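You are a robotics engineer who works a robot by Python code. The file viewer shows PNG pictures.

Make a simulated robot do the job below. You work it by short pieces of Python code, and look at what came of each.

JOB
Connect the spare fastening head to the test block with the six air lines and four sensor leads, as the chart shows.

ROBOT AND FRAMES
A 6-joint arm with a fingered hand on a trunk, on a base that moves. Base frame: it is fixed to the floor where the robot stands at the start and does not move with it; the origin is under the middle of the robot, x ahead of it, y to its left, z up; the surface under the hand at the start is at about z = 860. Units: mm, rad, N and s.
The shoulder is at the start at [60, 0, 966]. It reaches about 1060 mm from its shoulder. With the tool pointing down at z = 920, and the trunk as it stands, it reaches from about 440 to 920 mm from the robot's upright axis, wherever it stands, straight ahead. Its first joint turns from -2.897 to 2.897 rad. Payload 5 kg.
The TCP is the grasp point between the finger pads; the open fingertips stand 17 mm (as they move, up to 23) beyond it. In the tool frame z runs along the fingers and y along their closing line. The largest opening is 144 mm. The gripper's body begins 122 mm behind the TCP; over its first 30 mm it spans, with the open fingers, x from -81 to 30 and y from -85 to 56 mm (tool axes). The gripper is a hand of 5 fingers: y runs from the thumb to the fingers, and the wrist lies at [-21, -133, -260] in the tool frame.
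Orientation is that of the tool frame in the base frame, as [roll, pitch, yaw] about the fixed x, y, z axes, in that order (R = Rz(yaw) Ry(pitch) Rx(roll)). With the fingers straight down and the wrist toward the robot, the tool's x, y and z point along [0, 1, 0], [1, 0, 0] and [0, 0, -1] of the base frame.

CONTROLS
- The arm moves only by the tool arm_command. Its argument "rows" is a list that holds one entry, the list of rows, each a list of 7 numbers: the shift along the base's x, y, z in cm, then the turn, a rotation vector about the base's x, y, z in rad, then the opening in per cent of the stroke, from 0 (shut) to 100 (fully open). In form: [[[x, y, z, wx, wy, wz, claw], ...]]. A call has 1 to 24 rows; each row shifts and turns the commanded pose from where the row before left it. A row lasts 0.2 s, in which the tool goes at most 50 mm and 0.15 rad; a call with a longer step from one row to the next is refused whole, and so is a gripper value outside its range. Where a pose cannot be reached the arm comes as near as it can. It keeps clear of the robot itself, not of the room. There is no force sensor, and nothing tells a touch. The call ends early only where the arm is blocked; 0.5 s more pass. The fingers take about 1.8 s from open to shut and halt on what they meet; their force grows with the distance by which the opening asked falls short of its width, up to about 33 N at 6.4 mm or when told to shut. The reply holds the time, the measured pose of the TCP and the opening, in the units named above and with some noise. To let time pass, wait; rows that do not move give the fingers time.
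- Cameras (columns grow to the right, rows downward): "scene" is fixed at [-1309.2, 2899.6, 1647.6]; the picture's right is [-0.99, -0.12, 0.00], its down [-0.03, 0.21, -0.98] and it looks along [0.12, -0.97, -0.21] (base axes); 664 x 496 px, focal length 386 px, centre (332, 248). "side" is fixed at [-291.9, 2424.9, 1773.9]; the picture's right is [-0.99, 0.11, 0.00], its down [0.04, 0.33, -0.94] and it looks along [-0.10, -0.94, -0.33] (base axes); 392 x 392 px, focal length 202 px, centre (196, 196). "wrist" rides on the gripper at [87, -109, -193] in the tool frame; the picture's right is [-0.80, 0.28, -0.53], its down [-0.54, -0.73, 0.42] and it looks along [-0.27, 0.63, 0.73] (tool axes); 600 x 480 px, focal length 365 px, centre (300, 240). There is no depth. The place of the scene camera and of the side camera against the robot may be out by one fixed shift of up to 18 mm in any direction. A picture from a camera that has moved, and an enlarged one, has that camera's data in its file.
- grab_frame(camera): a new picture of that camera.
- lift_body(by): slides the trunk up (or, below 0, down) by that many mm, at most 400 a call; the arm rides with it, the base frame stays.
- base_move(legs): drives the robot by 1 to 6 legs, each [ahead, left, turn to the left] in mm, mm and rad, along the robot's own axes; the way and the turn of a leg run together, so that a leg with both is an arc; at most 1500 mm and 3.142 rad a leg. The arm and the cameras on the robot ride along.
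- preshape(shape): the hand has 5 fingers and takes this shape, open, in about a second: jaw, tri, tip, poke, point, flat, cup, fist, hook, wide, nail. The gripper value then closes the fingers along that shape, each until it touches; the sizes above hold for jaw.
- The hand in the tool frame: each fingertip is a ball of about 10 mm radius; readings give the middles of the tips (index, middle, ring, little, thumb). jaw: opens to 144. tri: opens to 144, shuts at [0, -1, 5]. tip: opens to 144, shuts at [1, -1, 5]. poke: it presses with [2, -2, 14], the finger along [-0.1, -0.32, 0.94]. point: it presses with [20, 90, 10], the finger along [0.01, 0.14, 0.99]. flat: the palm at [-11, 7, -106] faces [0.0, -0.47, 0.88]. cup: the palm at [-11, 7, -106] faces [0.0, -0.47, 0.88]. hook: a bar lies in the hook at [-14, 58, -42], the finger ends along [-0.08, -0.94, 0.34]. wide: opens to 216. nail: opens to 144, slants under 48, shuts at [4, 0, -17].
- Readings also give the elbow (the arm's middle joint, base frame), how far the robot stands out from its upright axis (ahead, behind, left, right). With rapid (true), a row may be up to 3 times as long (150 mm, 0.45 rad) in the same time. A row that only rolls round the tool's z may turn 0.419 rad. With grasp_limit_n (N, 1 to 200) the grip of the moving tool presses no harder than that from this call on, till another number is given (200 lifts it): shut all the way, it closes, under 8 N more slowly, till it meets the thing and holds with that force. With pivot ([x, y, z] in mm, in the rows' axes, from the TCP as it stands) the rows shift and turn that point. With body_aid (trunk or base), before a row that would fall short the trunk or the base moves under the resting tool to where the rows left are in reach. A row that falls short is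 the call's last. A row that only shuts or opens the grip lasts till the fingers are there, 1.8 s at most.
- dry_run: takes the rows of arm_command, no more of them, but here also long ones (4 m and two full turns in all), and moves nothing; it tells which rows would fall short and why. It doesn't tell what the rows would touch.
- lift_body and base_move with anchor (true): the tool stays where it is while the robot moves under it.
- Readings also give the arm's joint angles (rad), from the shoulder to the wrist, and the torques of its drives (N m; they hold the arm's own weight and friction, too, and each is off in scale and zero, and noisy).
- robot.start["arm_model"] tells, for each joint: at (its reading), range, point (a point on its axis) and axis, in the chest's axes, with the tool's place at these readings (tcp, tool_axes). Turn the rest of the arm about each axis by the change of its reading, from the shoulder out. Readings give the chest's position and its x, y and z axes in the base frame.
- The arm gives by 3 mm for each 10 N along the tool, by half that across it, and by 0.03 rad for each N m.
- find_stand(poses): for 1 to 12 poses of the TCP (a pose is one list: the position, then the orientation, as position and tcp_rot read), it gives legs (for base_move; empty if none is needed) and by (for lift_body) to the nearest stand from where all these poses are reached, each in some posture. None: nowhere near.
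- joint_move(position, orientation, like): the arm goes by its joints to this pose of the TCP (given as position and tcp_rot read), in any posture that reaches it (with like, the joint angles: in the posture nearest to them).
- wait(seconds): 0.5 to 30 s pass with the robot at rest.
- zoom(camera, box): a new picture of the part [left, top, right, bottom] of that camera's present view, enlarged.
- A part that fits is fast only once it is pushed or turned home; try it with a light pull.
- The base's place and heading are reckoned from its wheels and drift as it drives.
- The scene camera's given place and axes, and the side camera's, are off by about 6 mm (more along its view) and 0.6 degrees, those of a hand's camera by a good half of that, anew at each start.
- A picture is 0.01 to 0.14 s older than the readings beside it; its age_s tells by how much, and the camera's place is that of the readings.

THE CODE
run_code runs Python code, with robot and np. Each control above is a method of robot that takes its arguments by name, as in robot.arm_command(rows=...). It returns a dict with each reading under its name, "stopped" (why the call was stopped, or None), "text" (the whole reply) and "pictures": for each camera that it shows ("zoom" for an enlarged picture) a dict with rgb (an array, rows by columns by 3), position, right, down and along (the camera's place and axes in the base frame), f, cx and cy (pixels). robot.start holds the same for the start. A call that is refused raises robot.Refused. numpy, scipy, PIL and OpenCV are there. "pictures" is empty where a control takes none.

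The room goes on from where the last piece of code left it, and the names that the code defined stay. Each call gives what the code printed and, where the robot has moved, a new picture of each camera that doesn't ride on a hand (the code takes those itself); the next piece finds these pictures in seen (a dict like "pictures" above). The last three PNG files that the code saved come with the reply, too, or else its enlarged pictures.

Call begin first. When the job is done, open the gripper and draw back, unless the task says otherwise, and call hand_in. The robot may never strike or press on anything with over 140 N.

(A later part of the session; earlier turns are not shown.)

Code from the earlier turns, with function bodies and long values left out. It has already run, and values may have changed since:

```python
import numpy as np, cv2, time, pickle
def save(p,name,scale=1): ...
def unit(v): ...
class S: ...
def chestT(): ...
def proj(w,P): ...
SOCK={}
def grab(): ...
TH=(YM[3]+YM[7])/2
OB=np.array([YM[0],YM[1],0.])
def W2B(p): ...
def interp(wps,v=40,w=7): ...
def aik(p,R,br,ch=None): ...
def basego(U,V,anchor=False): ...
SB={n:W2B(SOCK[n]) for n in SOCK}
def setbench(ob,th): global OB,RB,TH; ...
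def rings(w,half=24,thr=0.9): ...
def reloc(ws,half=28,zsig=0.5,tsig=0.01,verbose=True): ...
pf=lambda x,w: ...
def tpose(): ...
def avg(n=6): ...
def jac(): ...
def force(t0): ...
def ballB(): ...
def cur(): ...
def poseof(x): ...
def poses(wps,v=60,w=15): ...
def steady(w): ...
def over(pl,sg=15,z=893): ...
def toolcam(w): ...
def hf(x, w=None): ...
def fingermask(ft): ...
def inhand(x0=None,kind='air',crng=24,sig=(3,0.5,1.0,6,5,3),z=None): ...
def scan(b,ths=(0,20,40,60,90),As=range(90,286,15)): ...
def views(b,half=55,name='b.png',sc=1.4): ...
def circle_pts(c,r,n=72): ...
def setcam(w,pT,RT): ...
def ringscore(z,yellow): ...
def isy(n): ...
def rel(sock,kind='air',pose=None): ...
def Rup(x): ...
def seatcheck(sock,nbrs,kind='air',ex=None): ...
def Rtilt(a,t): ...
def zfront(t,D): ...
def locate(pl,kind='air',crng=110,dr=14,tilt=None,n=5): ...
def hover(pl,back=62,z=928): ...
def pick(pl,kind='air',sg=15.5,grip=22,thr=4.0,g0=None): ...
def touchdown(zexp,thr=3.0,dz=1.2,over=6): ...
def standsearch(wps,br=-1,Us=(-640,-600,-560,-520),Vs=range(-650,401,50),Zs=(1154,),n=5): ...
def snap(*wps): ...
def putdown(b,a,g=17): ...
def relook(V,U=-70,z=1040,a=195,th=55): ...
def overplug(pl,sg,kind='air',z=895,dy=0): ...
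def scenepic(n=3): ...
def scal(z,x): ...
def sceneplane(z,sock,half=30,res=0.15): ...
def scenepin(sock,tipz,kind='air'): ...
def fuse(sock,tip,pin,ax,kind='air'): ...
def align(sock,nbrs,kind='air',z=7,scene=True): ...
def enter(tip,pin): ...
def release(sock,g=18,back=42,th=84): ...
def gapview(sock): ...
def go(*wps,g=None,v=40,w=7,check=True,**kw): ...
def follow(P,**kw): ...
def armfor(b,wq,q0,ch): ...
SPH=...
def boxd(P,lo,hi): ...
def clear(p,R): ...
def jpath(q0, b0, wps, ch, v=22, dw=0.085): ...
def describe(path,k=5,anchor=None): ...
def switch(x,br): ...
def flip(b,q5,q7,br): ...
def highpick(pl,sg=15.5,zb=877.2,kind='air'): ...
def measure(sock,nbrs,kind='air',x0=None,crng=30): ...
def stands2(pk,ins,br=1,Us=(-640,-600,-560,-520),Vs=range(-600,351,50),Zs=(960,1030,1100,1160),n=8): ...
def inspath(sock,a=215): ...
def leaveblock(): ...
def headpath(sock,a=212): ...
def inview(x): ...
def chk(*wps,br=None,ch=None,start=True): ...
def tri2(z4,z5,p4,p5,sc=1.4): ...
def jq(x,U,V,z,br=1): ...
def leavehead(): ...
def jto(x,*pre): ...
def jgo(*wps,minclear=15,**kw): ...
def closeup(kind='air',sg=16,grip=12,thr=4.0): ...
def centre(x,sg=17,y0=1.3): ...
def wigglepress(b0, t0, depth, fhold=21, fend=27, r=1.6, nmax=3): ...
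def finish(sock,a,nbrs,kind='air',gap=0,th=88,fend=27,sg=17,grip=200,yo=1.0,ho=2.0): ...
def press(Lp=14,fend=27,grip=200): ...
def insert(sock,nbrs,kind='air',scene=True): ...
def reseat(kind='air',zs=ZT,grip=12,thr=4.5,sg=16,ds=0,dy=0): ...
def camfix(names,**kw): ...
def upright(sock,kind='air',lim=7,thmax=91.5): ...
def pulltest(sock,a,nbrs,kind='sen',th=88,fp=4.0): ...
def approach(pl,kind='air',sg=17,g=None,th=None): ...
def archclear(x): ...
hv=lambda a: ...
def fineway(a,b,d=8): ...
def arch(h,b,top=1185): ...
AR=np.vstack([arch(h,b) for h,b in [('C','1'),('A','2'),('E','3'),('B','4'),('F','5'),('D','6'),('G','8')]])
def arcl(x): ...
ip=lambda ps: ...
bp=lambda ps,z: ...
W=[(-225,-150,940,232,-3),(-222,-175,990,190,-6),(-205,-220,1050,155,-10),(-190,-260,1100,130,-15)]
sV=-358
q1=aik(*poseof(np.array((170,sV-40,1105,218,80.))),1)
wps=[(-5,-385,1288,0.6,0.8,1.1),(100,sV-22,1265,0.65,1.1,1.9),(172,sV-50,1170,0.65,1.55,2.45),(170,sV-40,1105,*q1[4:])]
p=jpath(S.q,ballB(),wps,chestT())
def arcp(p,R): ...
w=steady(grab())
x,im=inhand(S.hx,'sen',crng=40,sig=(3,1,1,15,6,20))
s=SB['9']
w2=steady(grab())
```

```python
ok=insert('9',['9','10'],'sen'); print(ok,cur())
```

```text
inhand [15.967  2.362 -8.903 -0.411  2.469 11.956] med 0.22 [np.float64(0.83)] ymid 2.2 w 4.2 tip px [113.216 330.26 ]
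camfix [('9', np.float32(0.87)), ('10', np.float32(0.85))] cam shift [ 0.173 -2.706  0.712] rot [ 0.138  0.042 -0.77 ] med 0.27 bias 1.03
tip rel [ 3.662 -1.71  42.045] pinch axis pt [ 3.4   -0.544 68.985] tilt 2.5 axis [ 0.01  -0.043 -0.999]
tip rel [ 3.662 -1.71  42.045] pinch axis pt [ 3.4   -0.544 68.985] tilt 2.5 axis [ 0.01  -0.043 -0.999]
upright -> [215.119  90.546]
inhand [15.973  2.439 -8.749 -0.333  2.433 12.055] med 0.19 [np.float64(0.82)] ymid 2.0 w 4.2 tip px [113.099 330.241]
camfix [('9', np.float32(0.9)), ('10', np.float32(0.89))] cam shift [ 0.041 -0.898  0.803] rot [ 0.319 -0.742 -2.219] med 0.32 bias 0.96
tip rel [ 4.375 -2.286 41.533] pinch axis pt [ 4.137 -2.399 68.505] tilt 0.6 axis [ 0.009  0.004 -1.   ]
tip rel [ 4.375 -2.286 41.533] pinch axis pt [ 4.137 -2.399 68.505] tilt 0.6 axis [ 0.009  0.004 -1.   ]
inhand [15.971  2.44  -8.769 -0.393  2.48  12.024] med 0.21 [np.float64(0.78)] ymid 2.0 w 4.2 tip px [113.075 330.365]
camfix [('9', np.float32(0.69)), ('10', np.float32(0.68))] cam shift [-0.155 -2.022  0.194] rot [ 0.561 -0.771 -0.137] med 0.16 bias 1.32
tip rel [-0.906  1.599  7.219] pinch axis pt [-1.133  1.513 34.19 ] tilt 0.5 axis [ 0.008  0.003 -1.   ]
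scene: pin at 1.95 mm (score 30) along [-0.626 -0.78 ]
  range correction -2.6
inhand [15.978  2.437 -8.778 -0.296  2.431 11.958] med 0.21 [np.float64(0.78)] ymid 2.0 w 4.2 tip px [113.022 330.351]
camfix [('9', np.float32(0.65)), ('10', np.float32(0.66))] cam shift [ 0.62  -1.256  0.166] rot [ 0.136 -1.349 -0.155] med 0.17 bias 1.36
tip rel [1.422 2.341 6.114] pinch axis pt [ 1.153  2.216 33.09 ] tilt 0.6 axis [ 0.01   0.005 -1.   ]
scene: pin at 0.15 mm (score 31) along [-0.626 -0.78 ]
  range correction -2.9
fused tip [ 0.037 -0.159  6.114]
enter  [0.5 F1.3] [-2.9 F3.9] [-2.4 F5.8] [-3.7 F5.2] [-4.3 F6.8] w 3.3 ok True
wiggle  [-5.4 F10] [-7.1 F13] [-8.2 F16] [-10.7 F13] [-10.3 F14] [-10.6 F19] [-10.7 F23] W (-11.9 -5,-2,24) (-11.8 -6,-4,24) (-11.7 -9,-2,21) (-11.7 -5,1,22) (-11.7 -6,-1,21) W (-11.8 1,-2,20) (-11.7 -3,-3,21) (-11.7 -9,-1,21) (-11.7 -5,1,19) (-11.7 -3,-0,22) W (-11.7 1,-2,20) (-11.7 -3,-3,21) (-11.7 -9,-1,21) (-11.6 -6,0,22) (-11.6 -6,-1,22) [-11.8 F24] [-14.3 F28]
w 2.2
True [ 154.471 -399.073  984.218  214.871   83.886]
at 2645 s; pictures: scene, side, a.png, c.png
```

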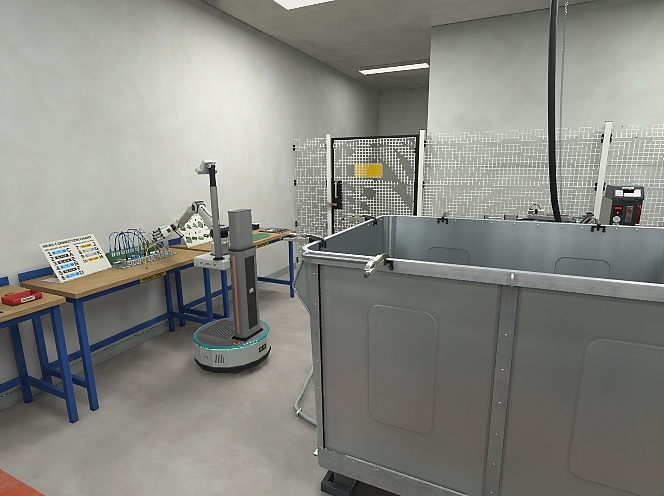

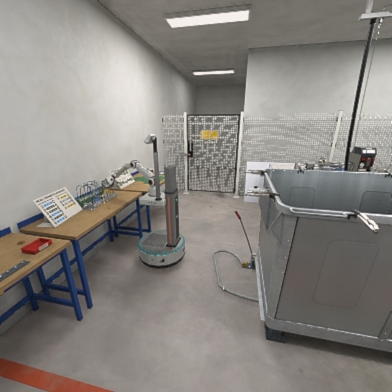

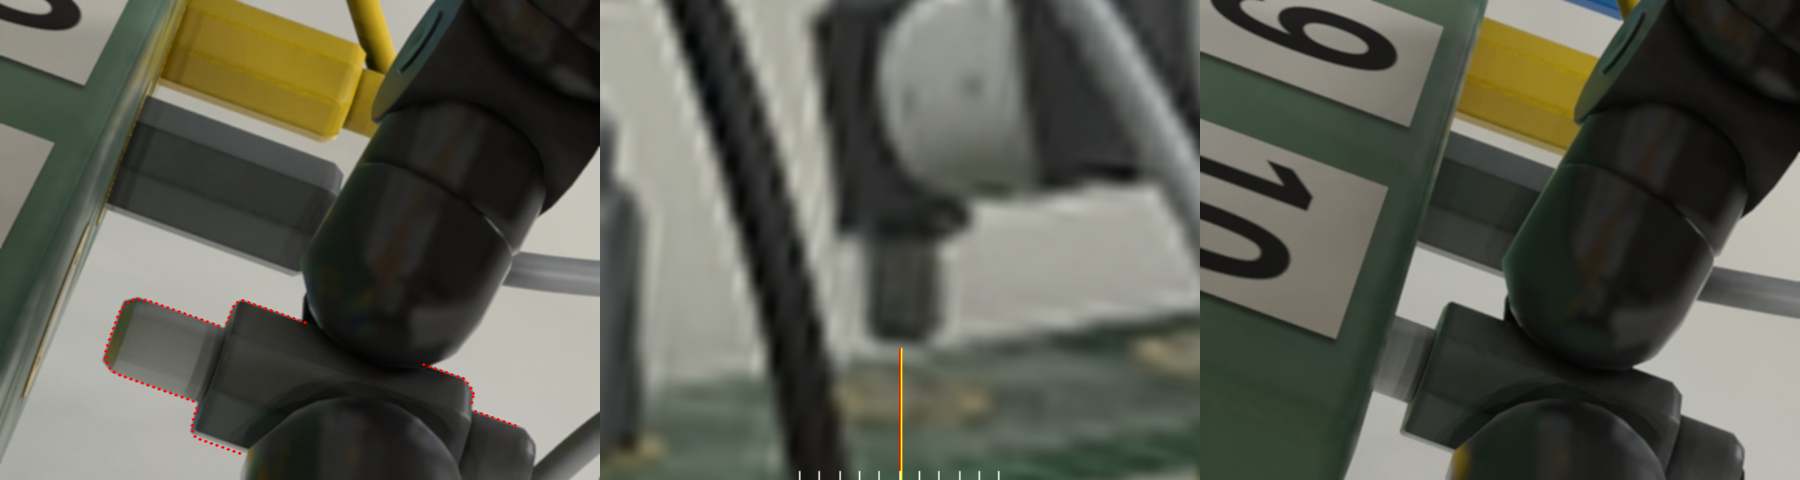

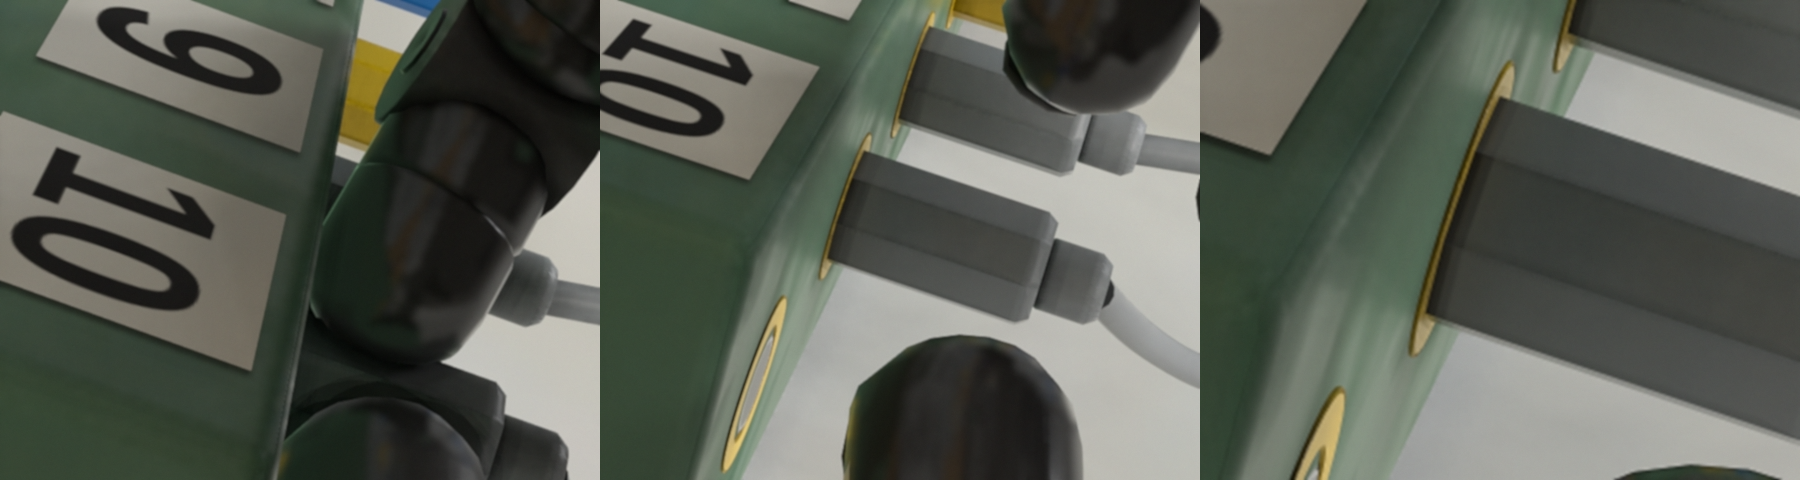

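```python
z4,z5=views((120,-360,1020),half=30); save(steady(grab())['rgb'],'a.png',1.6)
```

```text
at 2645 s; pictures: b.png, a.png
```

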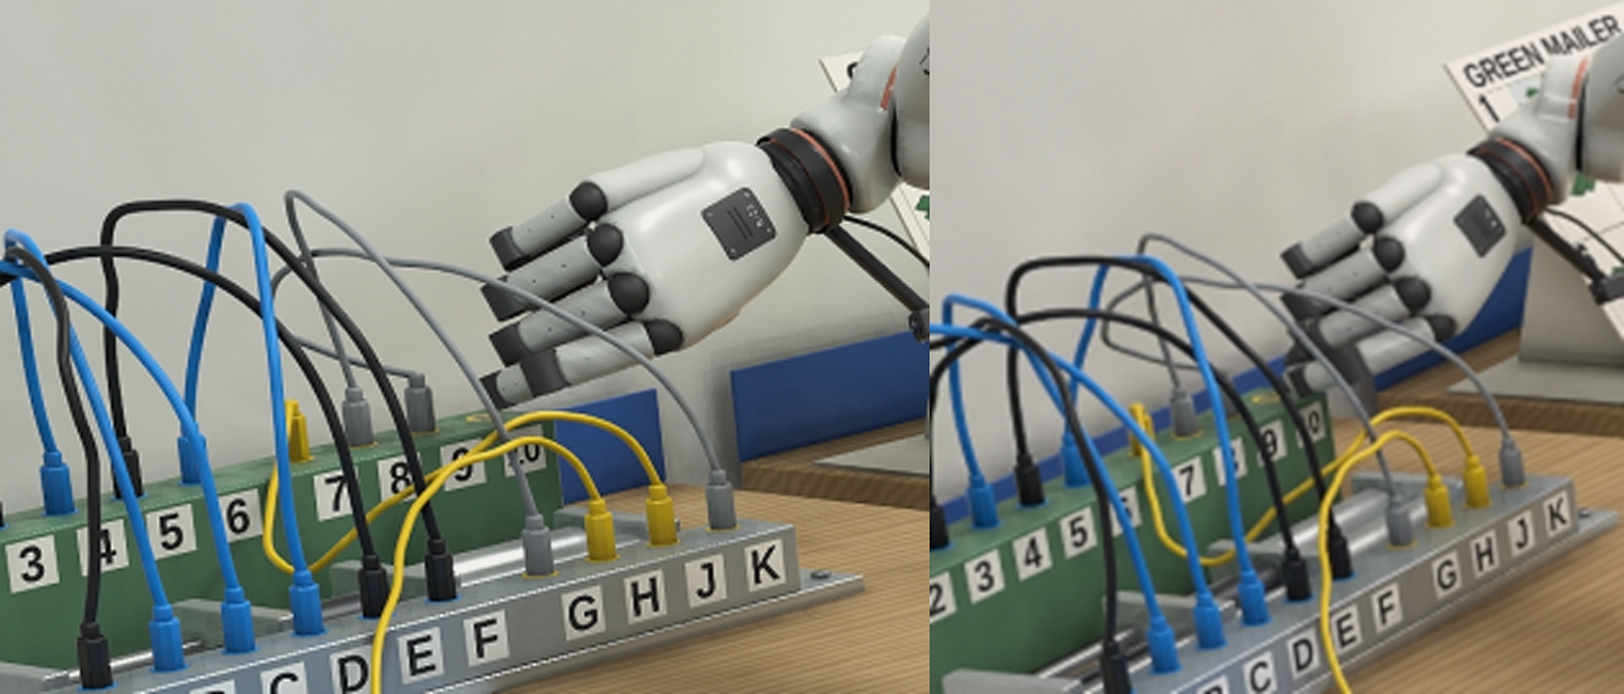

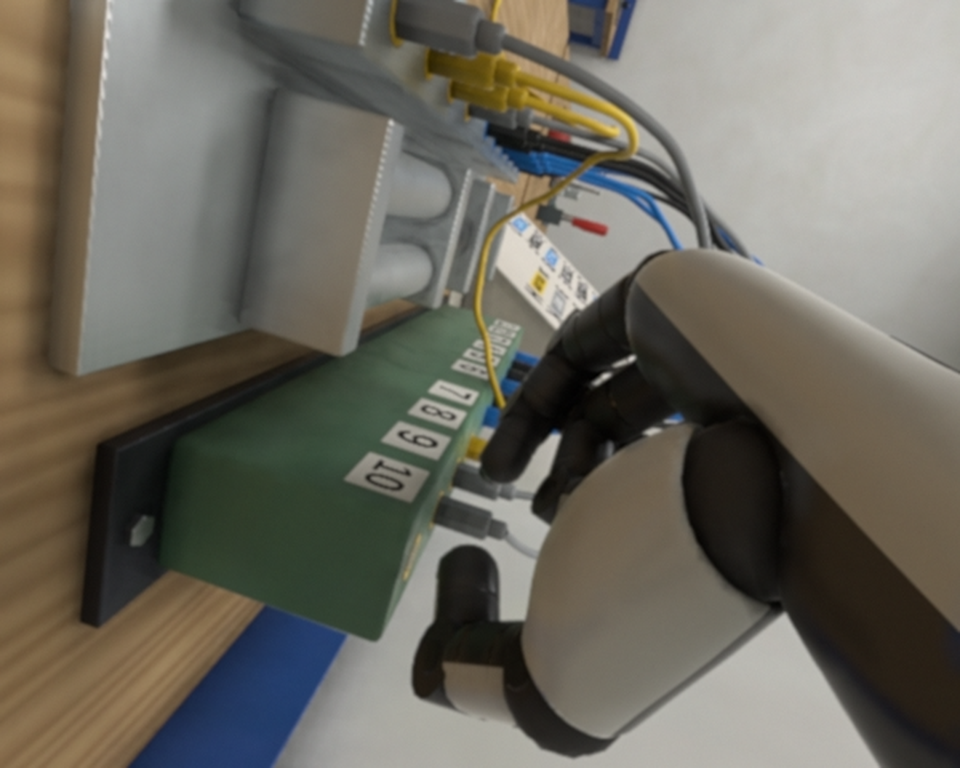

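```python
leaveblock(); avg(1); w=steady(grab()); save(w['rgb'],'a.png',1.6); z4,z5=views((40,-260,990),half=45); print(cur(),S.q)
for bu,bv in [(-720,-100),(-740,-60),(-740,-150)]:
    print(bu,bv,[jq(x,bu,bv,1104) for x in [(-193,-15,872,148,-3),(-160,-35,930,148,0),(-190,-40,1040,140,0),(-190,-150,1100,130,-15)]])
print([ (arcl(x)[0],round(min(clear(*poseof(np.array(x,float))).values()))) for x in [(-193,-15,872,148,-3),(-160,-35,930,148,0)]])
```

```text
[ 104.019 -549.828 1137.931  215.51    69.905] [0.482 0.887 0.    0.737 0.162 2.288 2.557]
-720 -100 [(array([ 0.18,  0.56,  1.92,  0.6 ,  1.18, -2.03]), np.float64(0.65)), (array([ 0.2 ,  0.49,  1.82,  0.5 ,  1.27, -1.96]), np.float64(0.74)), (array([ 0.23,  0.2 ,  1.92,  0.43,  1.34, -1.77]), np.float64(0.64)), (array([ 0.5 ,  0.32,  1.69,  0.27,  1.78, -1.78]), np.float64(0.87))]
-740 -60 [(array([ 0.25,  0.61,  1.82,  0.52,  1.25, -2.05]), np.float64(0.75)), (array([ 0.26,  0.56,  1.72,  0.43,  1.34, -1.99]), np.float64(0.85)), (array([ 0.3 ,  0.28,  1.82,  0.38,  1.42, -1.82]), np.float64(0.74)), (array([ 0.54,  0.42,  1.55,  0.21,  1.86, -1.81]), np.float64(1.0))]
-740 -150 [(array([ 0.08,  0.58,  1.87,  0.66,  1.13, -1.95]), np.float64(0.69)), (array([ 0.1 ,  0.52,  1.78,  0.54,  1.21, -1.87]), np.float64(0.79)), (array([ 0.12,  0.23,  1.89,  0.48,  1.27, -1.66]), np.float64(0.68)), (array([ 0.4 ,  0.31,  1.71,  0.34,  1.68, -1.68]), np.float64(0.86))]
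[(65, 0), (35, 46)]
at 2649 s; pictures: scene, side, a.png, b.png
```

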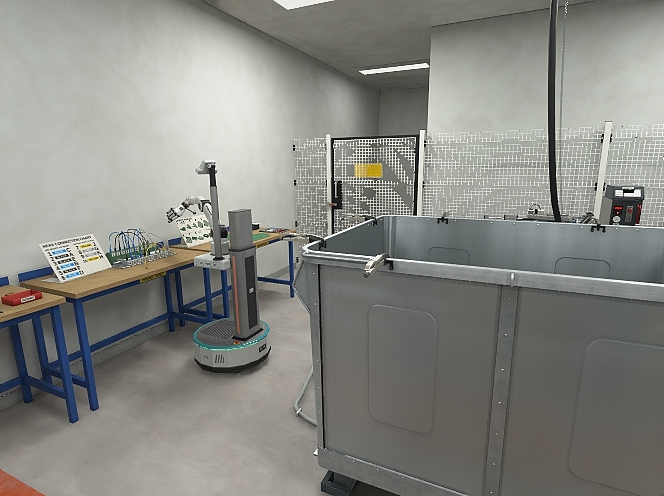

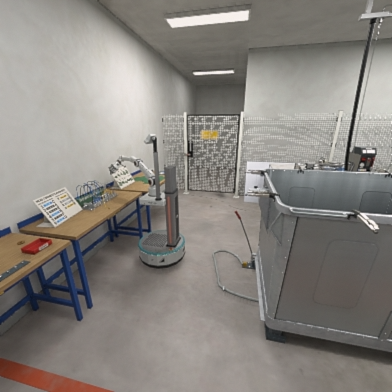

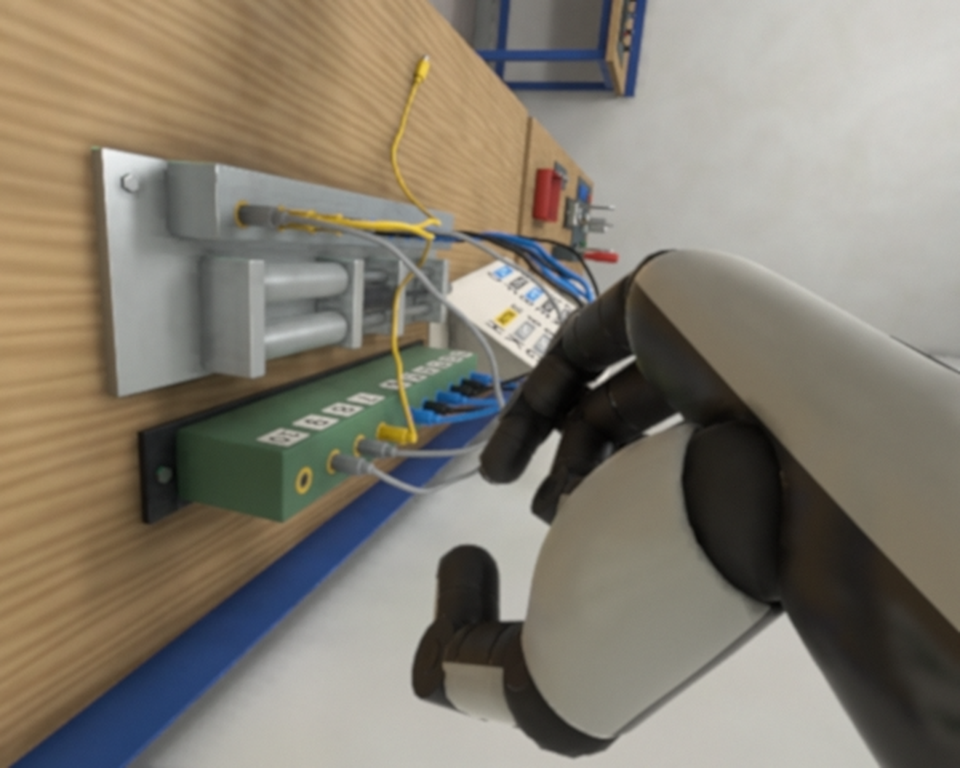

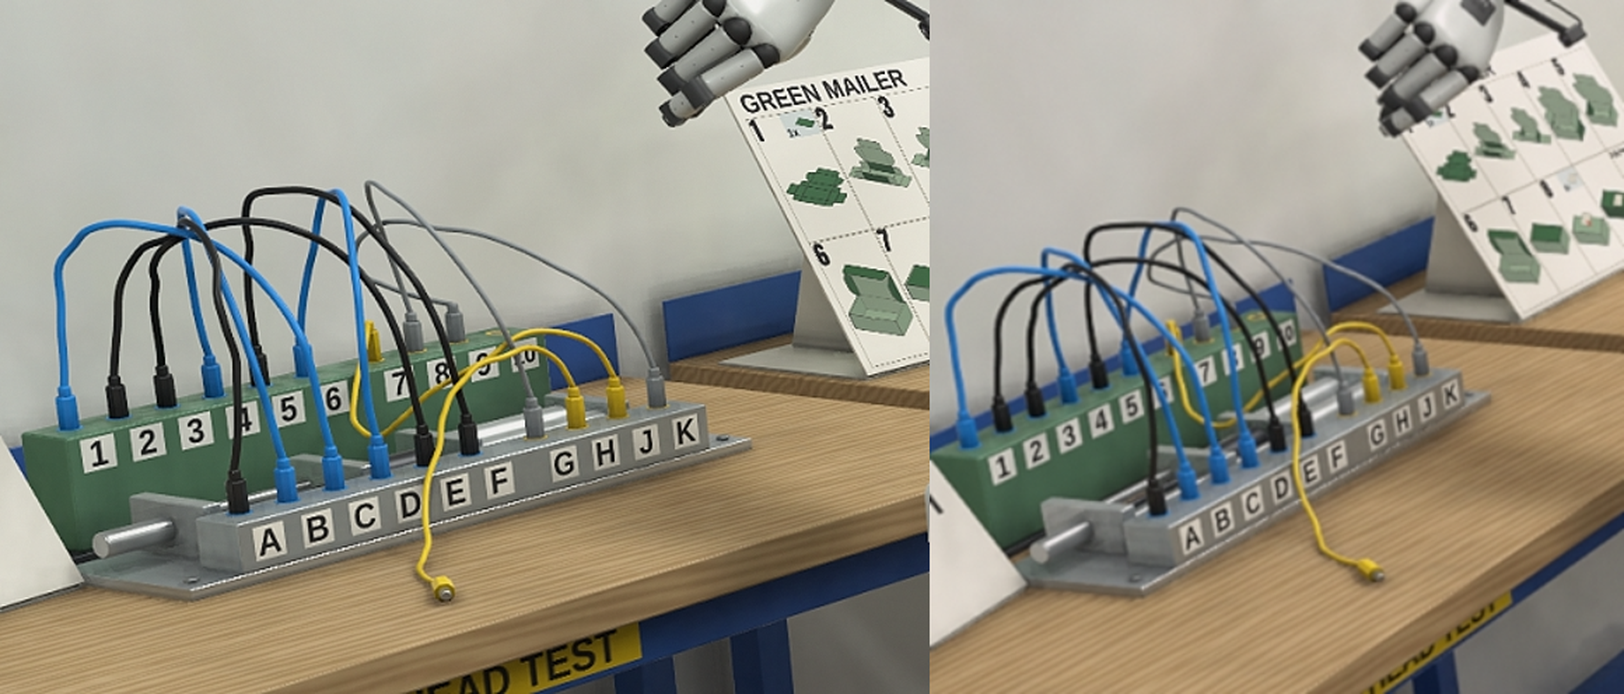

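```python
jgo((20,-490,1260,0.5,1.2,1.5),(-70,-400,1280,0.5,0.8,0.1))
basego(-730,-130); avg(2); print(ballB())
jto((-175,-30,1040,142,0),(-170,-80,1190,0.55,1.0,-0.9))
pl=np.array([-206,-6,868,148.,0]); h=hover(pl,50,935); print(arcl(h)); go(h,v=25)
pl,im0,w=locate(pl,'sen',tilt=0); save(np.hstack([im0,w['rgb']]),'a.png')
```

```text
base (array([-737.355, -126.609]), np.float64(-0.005379504120698597))
[-158.356 -107.44  1279.502]
(39, np.int64(12), array([ -53.,  -49., 1002.]), array([  1., -43., 991.]))
plug [-208.998   -2.175  867.8    146.424   -0.642] med 0.18 [np.float64(0.96)]
at 2668 s; pictures: scene, side, a.png
```

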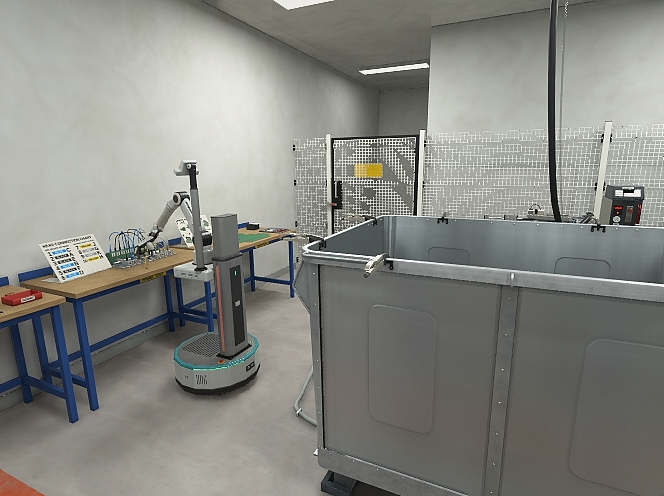

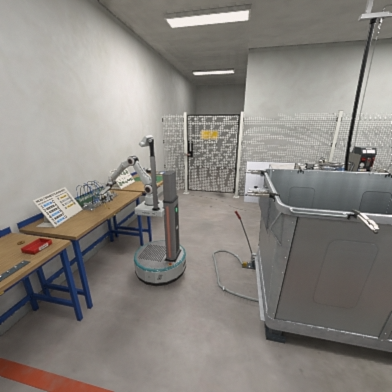

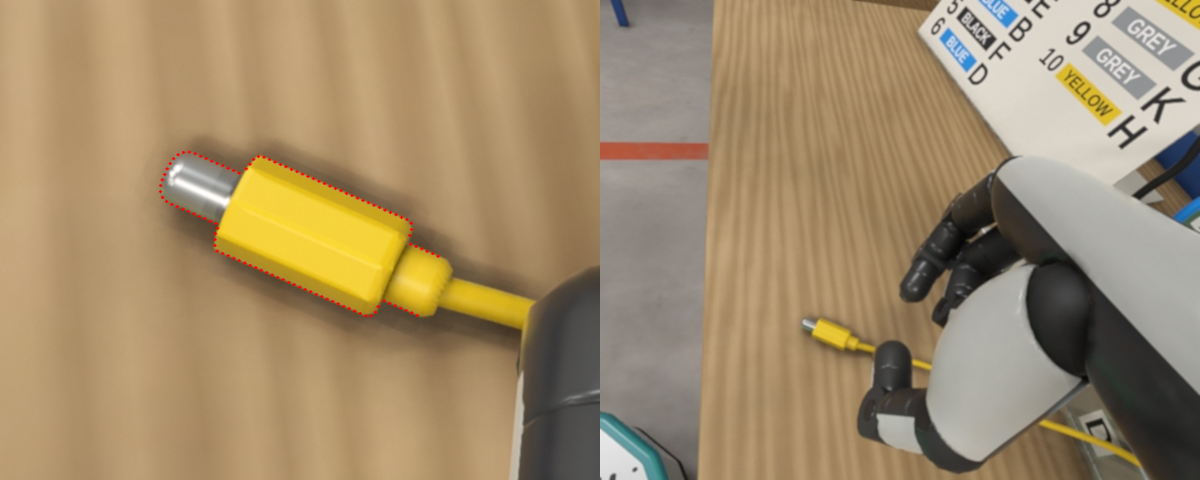

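```python
x,im=approach(pl,'sen',sg=15.5,th=-3); save(im,'a.png')
if abs(x[0]-15.5)<5 and abs(x[1]-1.5)<4:
    centre(x,15.5); im=closeup('sen',sg=15.5); w=grab(); save(np.hstack([im,w['rgb']]),'b.png'); print(cur())
```

```text
over [ 0.117 -0.397  0.663]
inhand [ 13.684  -0.456 -17.741   1.994   0.132   5.371] med 0.15 [np.float64(0.82)] ymid 1.1 w 23.1 tip px [131.512 349.376]
touch  [876.9 876.5 F-0.0] [875.5 873.7 F1.1] [874.1 872.4 F-0.2] [872.7 872.2 F2.1] [871.3 871.3 F6.3]
grip 9.7 8.8
inhand [15.302  2.658 -7.043 -0.748  5.983  2.414] med 0.37 [np.float64(0.8)] ymid 2.4 w 8.2 tip px [119.02  332.818]
[-195.085  -10.149  900.066  146.554   -3.319]
at 2686 s; pictures: scene, side, a.png, b.png
```

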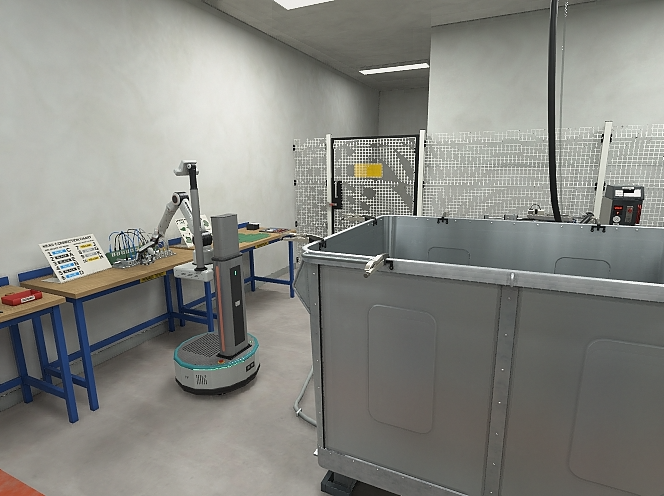

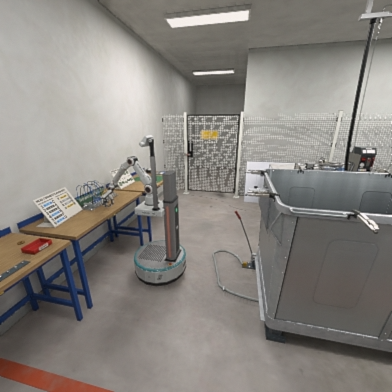

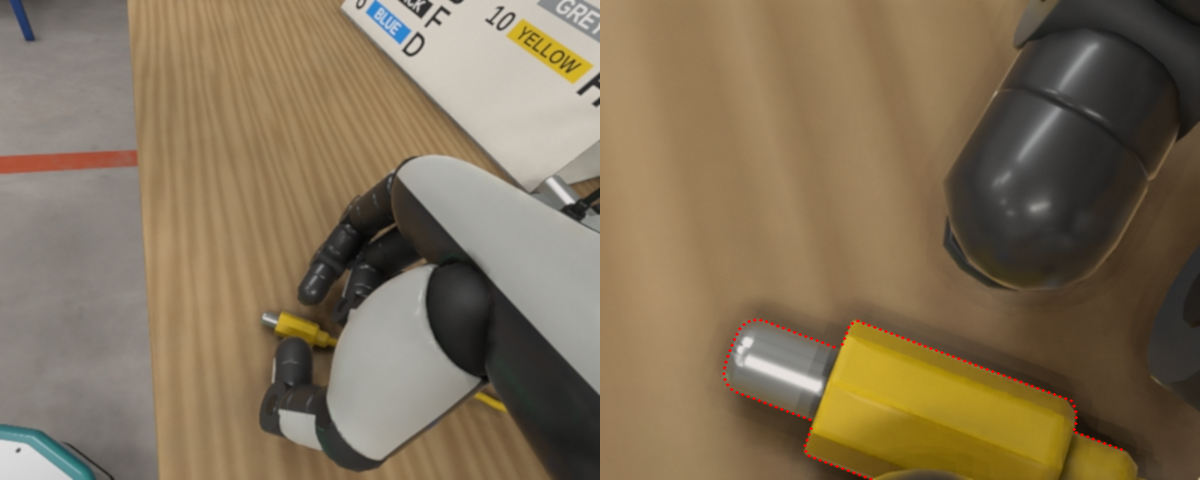

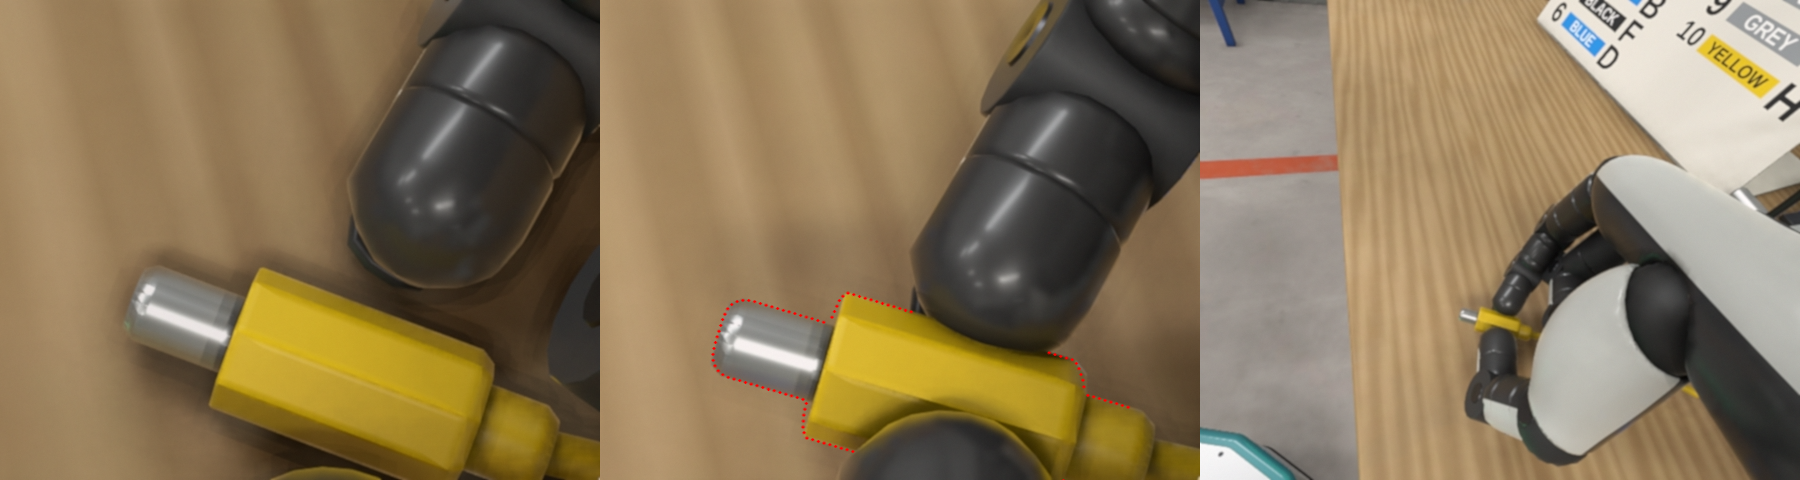

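```python
go((-195,-60,960,143,-5),(-195,-120,1040,136,-10),(-190,-170,1100,130,-15),v=25)
wps=[(-150,-240,1235,0.6,0.7,0.3),(-60,-315,1280,0.6,0.77,0.8)]
describe(jpath(S.q,ballB(),wps,chestT()),6,'H')
jgo(*wps); avg(2)
x,im=inhand(S.hx,'sen',crng=40,sig=(3,1,1,15,6,20)); save(im,'a.png'); z4,z5=views((-20,-310,1100),half=50)
```

```text
[-187. -174. 1106.] pin [-0.56  0.78  0.26] y [ 0.81  0.59 -0.03] q [ 0.47  0.32  1.68  0.3   1.72 -1.66] head 195 L 267
[-178. -191. 1138.] pin [-0.16  0.95  0.26] y [ 0.97  0.2  -0.15] q [ 0.5   0.15  1.79  0.37  1.47 -1.17] head 227 L 278
[-169. -207. 1171.] pin [0.28 0.91 0.3 ] y [ 0.95 -0.23 -0.2 ] q [ 0.52 -0.03  1.91  0.45  1.21 -0.68] head 259 L 294
[-159. -224. 1203.] pin [0.62 0.67 0.41] y [ 0.78 -0.58 -0.24] q [ 0.52 -0.19  2.04  0.52  0.96 -0.19] head 290 L 313
[-150. -240. 1235.] pin [0.77 0.29 0.57] y [ 0.54 -0.78 -0.32] q [ 0.48 -0.32  2.15  0.6   0.7   0.3 ] head 312 L 331
[ -60. -315. 1280.] pin [ 0.78 -0.22  0.59] y [ 0.3  -0.7  -0.65] q [ 0.53 -0.05  1.84  0.6   0.77  0.8 ] head 306 L 332
[ -60. -315. 1280.] pin [ 0.78 -0.22  0.59] y [ 0.3  -0.7  -0.65] q [ 0.53 -0.05  1.84  0.6   0.77  0.8 ] head 306 L 332
inhand [16.28   2.308 -7.361 -2.507 -0.768 12.799] med 0.42 [np.float64(0.8)] ymid 2.5 w 4.4 tip px [115.43  315.426]
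at 2699 s; pictures: scene, side, a.png, b.png
```

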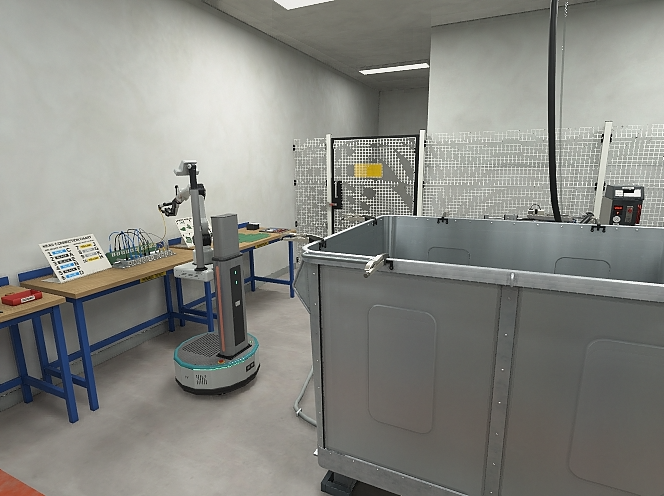

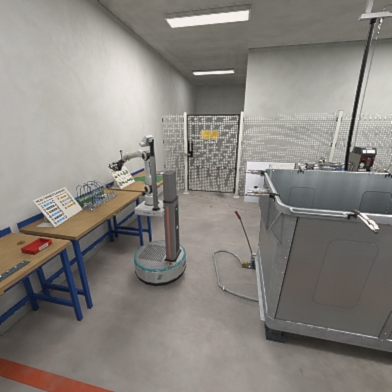

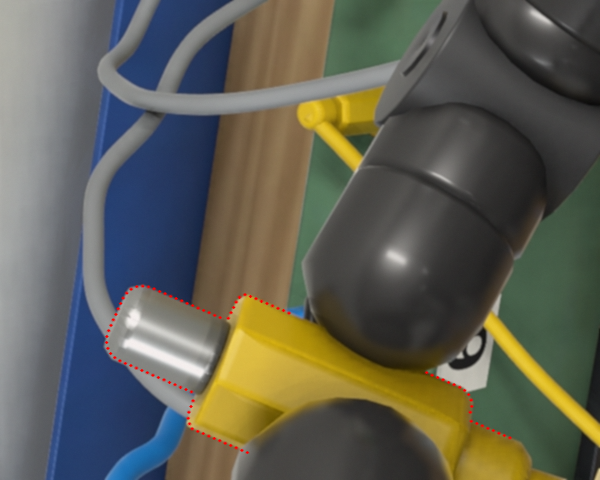

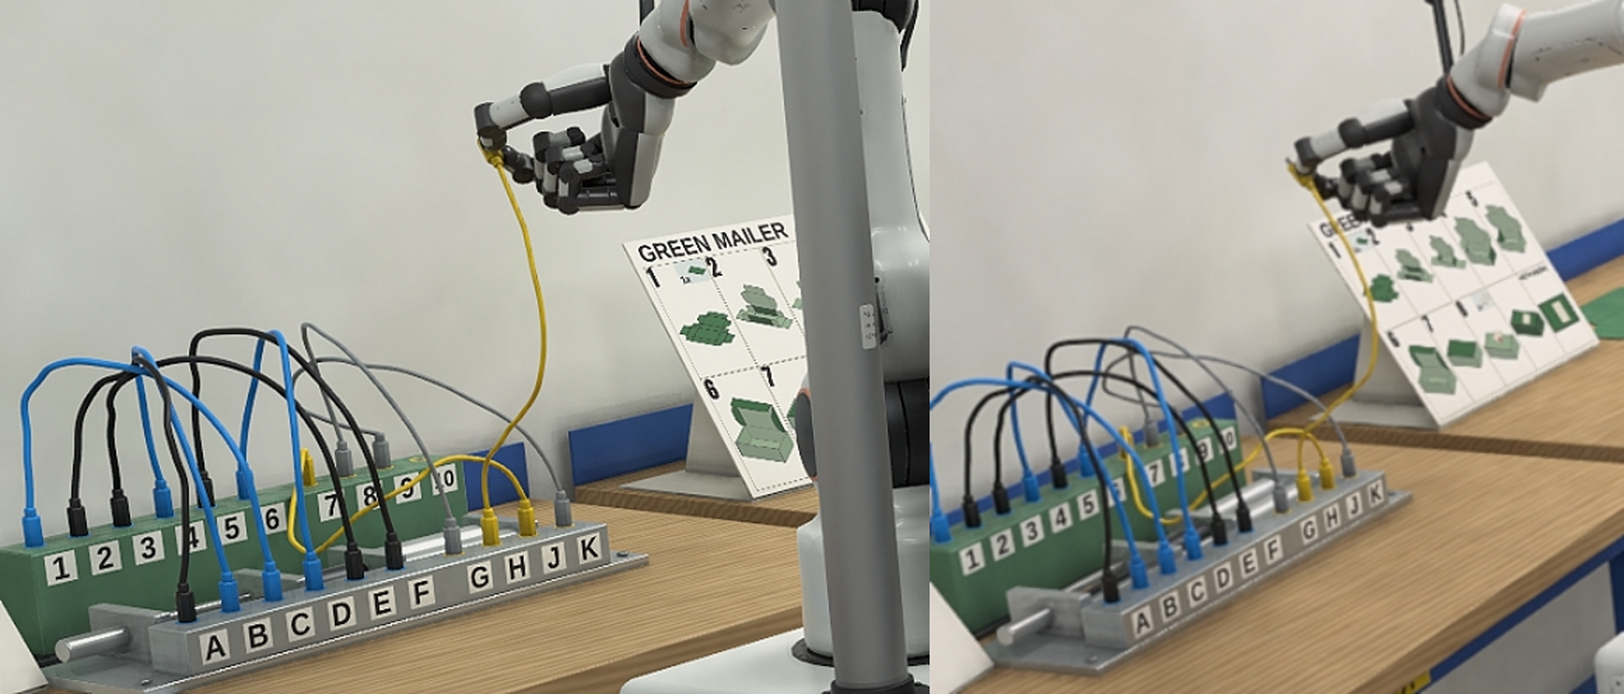

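```python
basego(-645,-435,anchor=True); avg(3); print(ballB(),S.q,S.w)
sV=-400
q1=aik(*poseof(np.array((170,sV-40,1105,218,80.))),1); print(q1)
wps=[(-10,-325,1290,0.6,0.8,1.1),(100,sV+5,1250,0.65,1.1,1.9),(170,sV-42,1155,0.65,1.55,2.45),(170,sV-40,1105,*q1[4:])]
p=jpath(S.q,ballB(),wps,chestT()); describe(p,4,'H'); print([arcp(p_,R_) for q,p_,R_ in p[::2]])
```

```text
base (array([-640.445, -442.584]), np.float64(0.004620495879301412))
[ -57.14  -310.86  1278.588] [-0.314 -0.447  0.     2.19  -0.592  0.602  2.435] 4.4
[0.328 0.914 0.    0.856 0.495 1.971 2.593]
[ -54. -312. 1279.] pin [ 0.8  -0.2   0.57] y [ 0.3  -0.69 -0.66] q [-0.29 -0.43  2.17 -0.52  0.61  2.35] head 305 L 330
[ -42. -315. 1282.] pin [ 0.84 -0.18  0.51] y [ 0.29 -0.64 -0.71] q [-0.2  -0.38  2.09 -0.22  0.66  2.02] head 308 L 332
[ -31. -319. 1285.] pin [ 0.87 -0.15  0.47] y [ 0.31 -0.57 -0.76] q [-0.1  -0.33  2.04  0.08  0.71  1.68] head 308 L 334
[ -19. -322. 1288.] pin [ 0.88 -0.12  0.47] y [ 0.36 -0.48 -0.8 ] q [-0.   -0.28  2.02  0.38  0.76  1.35] head 304 L 335
[   1. -332. 1286.] pin [ 0.89 -0.18  0.42] y [ 0.34 -0.35 -0.87] q [ 0.08 -0.21  1.99  0.6   0.83  1.18] head 297 L 333
[  45. -360. 1270.] pin [ 0.89 -0.45  0.11] y [ 0.07 -0.1  -0.99] q [ 0.13 -0.06  1.87  0.62  0.95  1.5 ] block 272 L 326
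[  89. -388. 1254.] pin [ 0.76 -0.6  -0.25] y [-0.16  0.21 -0.97] q [0.18 0.09 1.72 0.64 1.07 1.82] wall 233 L 328
[ 130. -415. 1209.] pin [ 0.51 -0.55 -0.67] y [-0.38  0.55 -0.74] q [0.24 0.31 1.52 0.65 1.29 2.14] wall 181 L 315
[ 170. -442. 1155.] pin [ 0.16 -0.31 -0.94] y [-0.49  0.8  -0.35] q [0.3  0.6  1.23 0.65 1.55 2.45] wall 134 L 307
[ 170. -440. 1115.] pin [-0.08 -0.14 -0.99] y [-0.6   0.8  -0.07] q [0.33 0.84 0.94 0.53 1.89 2.56] wall 127 L 283
[ 170. -440. 1105.] pin [-0.14 -0.11 -0.98] y [-0.62  0.79 -0.  ] q [0.33 0.91 0.86 0.49 1.97 2.59] wall 126 L 277
[137, 134, 130, 127, 123, 118, 114, 110, 102, 92, 85, 82, 79, 72, 68, 71, 80, 82, 86]
at 2707 s; pictures: scene, side
```

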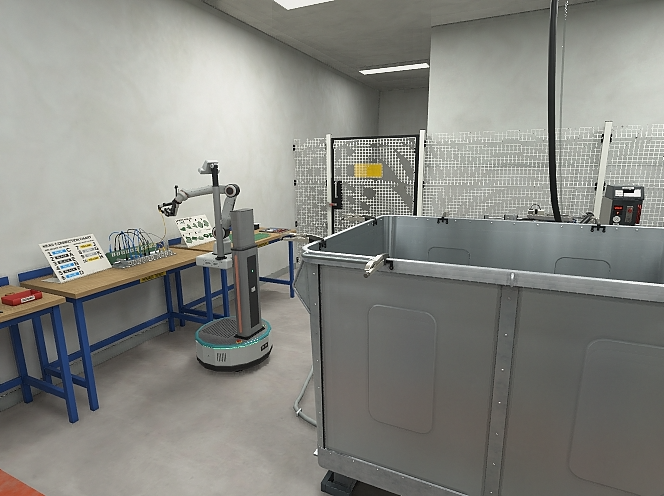

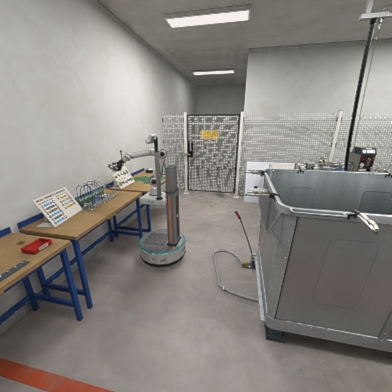

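```python
jgo(*wps); avg(3); w=steady(grab()); r=rings(w,28,thr=0.8); print(r,proj(w,SOCK['10']))
if r:
    uv=r[0][1]; d=unit(np.array(w['along'])+np.array(w['right'])*(uv[0]-w['cx'])/w['f']+np.array(w['down'])*(uv[1]-w['cy'])/w['f']); P=w['position']+d*(SOCK['10'][2]-w['position'][2])/d[2]
    print('shift',P-SOCK['10']); setbench(OB+P-SOCK['10'],TH)
x,im=inhand(S.hx,'sen',crng=40,sig=(3,1,1,15,6,20))
s=SB['10']; go((s[0]-5,s[1]-25,s[2]+90,216,88),(s[0]-5,s[1]-3,s[2]+68,215,90),v=15); avg(2); w2=steady(grab()); save(np.hstack([im,w['rgb'],w2['rgb']]),'a.png'); z4,z5=views((100,-370,1020),half=32)
```

```text
[('10', array([136.173, 262.101]), np.float32(0.94312876))] [[130.166 261.997]]
shift [4.319 6.934 0.   ]
inhand [16.255  2.015 -7.957 -2.429 -0.69  12.366] med 0.29 [np.float64(0.92)] ymid 2.5 w 4.6 tip px [115.767 315.803]
at 2720 s; pictures: scene, side, a.png, b.png
```

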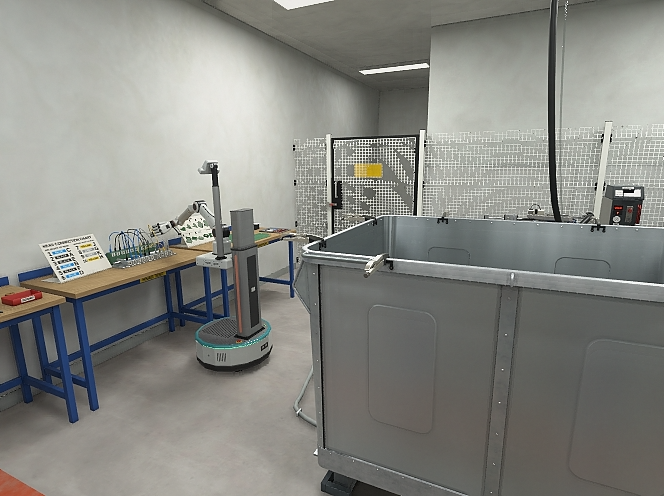

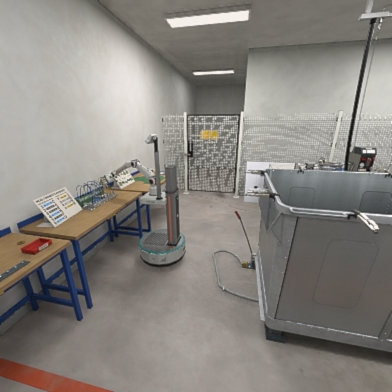

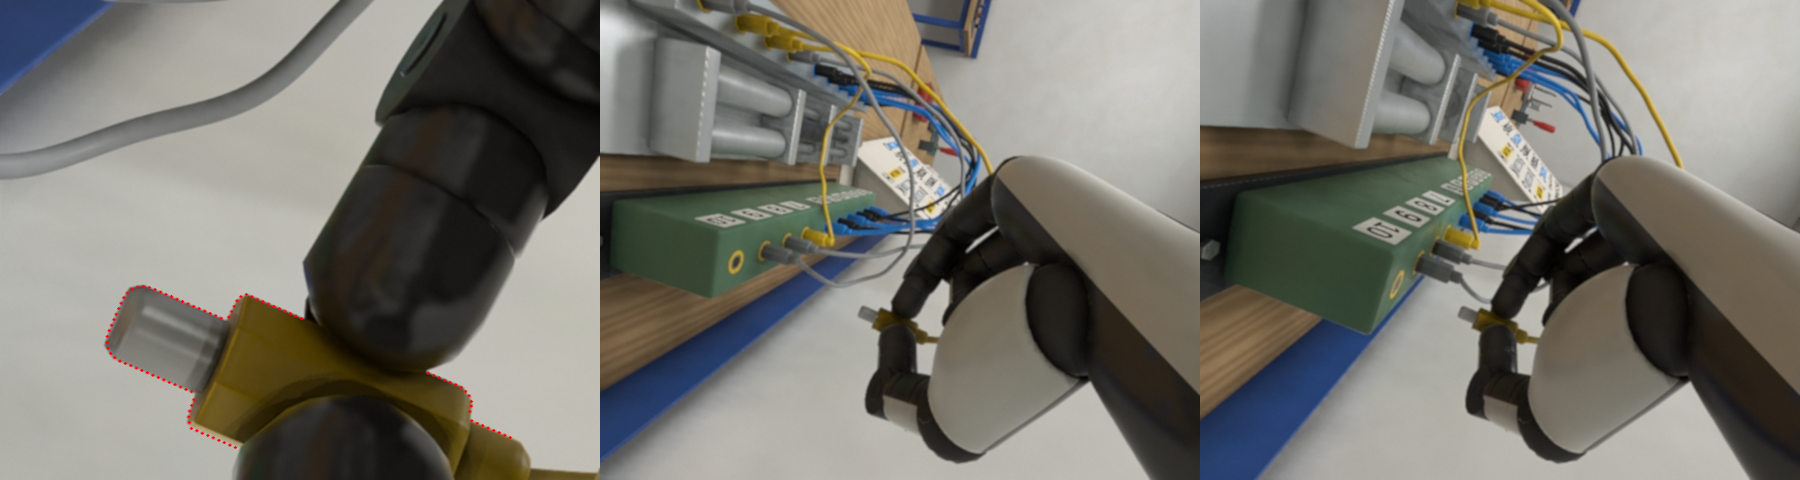

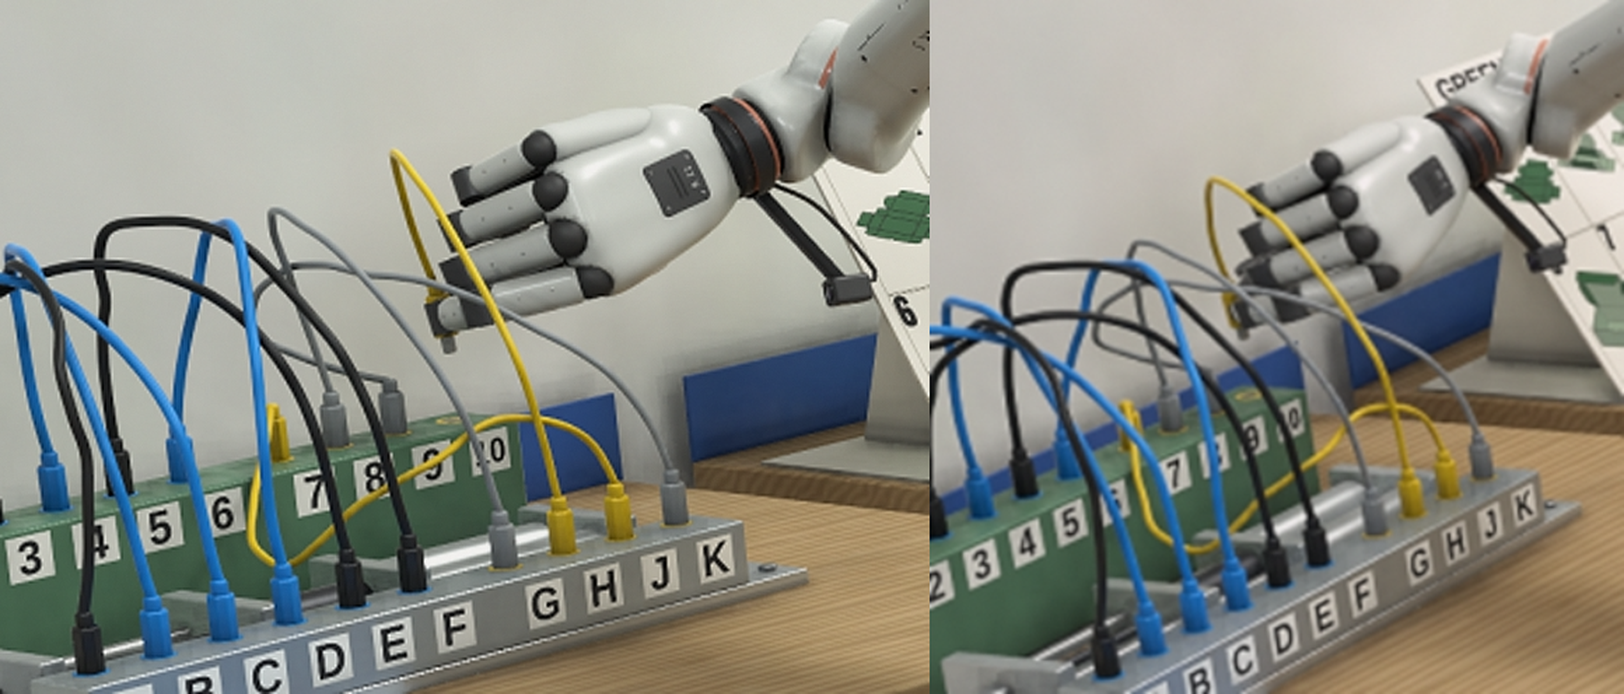

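```python
ok=insert('10',['10'],'sen'); print(ok,cur())
```

```text
inhand [16.258  2.181 -7.857 -2.464 -0.047 12.42 ] med 0.22 [np.float64(0.89)] ymid 2.7 w 4.3 tip px [114.878 317.724]
camfix [('10', np.float32(0.86))] cam shift [-1.35  -2.143  0.41 ] rot [1.754 0.463 0.074] med 0.19 bias 0.83
tip rel [ 0.26  -2.056 42.055] pinch axis pt [ 1.277 -1.481 69.288] tilt 2.5 axis [-0.037 -0.021 -0.999]
tip rel [ 0.26  -2.056 42.055] pinch axis pt [ 1.277 -1.481 69.288] tilt 2.5 axis [-0.037 -0.021 -0.999]
upright -> [215.16   91.276]
inhand [16.211  1.976 -7.916 -2.556 -0.103 11.807] med 0.30 [np.float64(0.92)] ymid 2.1 w 4.4 tip px [116.005 316.294]
camfix [('10', np.float32(0.87))] cam shift [-0.653 -1.204  0.556] rot [ 1.577 -0.211  0.006] med 0.17 bias 0.78
tip rel [ 1.161 -2.033 42.02 ] pinch axis pt [ 1.69  -1.761 69.224] tilt 1.3 axis [-0.019 -0.01  -1.   ]
tip rel [ 1.161 -2.033 42.02 ] pinch axis pt [ 1.69  -1.761 69.224] tilt 1.3 axis [-0.019 -0.01  -1.   ]
inhand [16.204  1.929 -7.977 -2.682 -0.08  12.062] med 0.34 [np.float64(0.94)] ymid 2.1 w 4.4 tip px [116.169 316.131]
camfix [('10', np.float32(0.74))] cam shift [-0.196 -0.516  0.225] rot [ 0.153  0.199 -0.031] med 0.17 bias 1.17
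tip rel [-0.587  2.116  6.949] pinch axis pt [-0.01   2.462 34.145] tilt 1.4 axis [-0.021 -0.013 -1.   ]
scene: pin at -0.60 mm (score 23) along [-0.633 -0.774]
  range correction -0.8
inhand [16.203  1.905 -8.03  -2.678 -0.09  11.918] med 0.32 [np.float64(0.94)] ymid 2.1 w 4.4 tip px [116.197 316.152]
camfix [('10', np.float32(0.7))] cam shift [ 0.331 -0.864  0.745] rot [-0.071 -0.286 -0.286] med 0.16 bias 1.16
tip rel [1.444 0.924 5.916] pinch axis pt [ 2.008  1.266 33.11 ] tilt 1.4 axis [-0.021 -0.013 -1.   ]
scene: pin at -0.75 mm (score 25) along [-0.633 -0.774]
  range correction -1.0
fused tip [0.962 0.034 5.916]
enter  [-1.2 F1.6] [-1.8 F6.9] w 4.3 ok False
False [ 177.915 -403.141  997.508  215.16    91.161]
at 2730 s; pictures: scene, side, a.png
```

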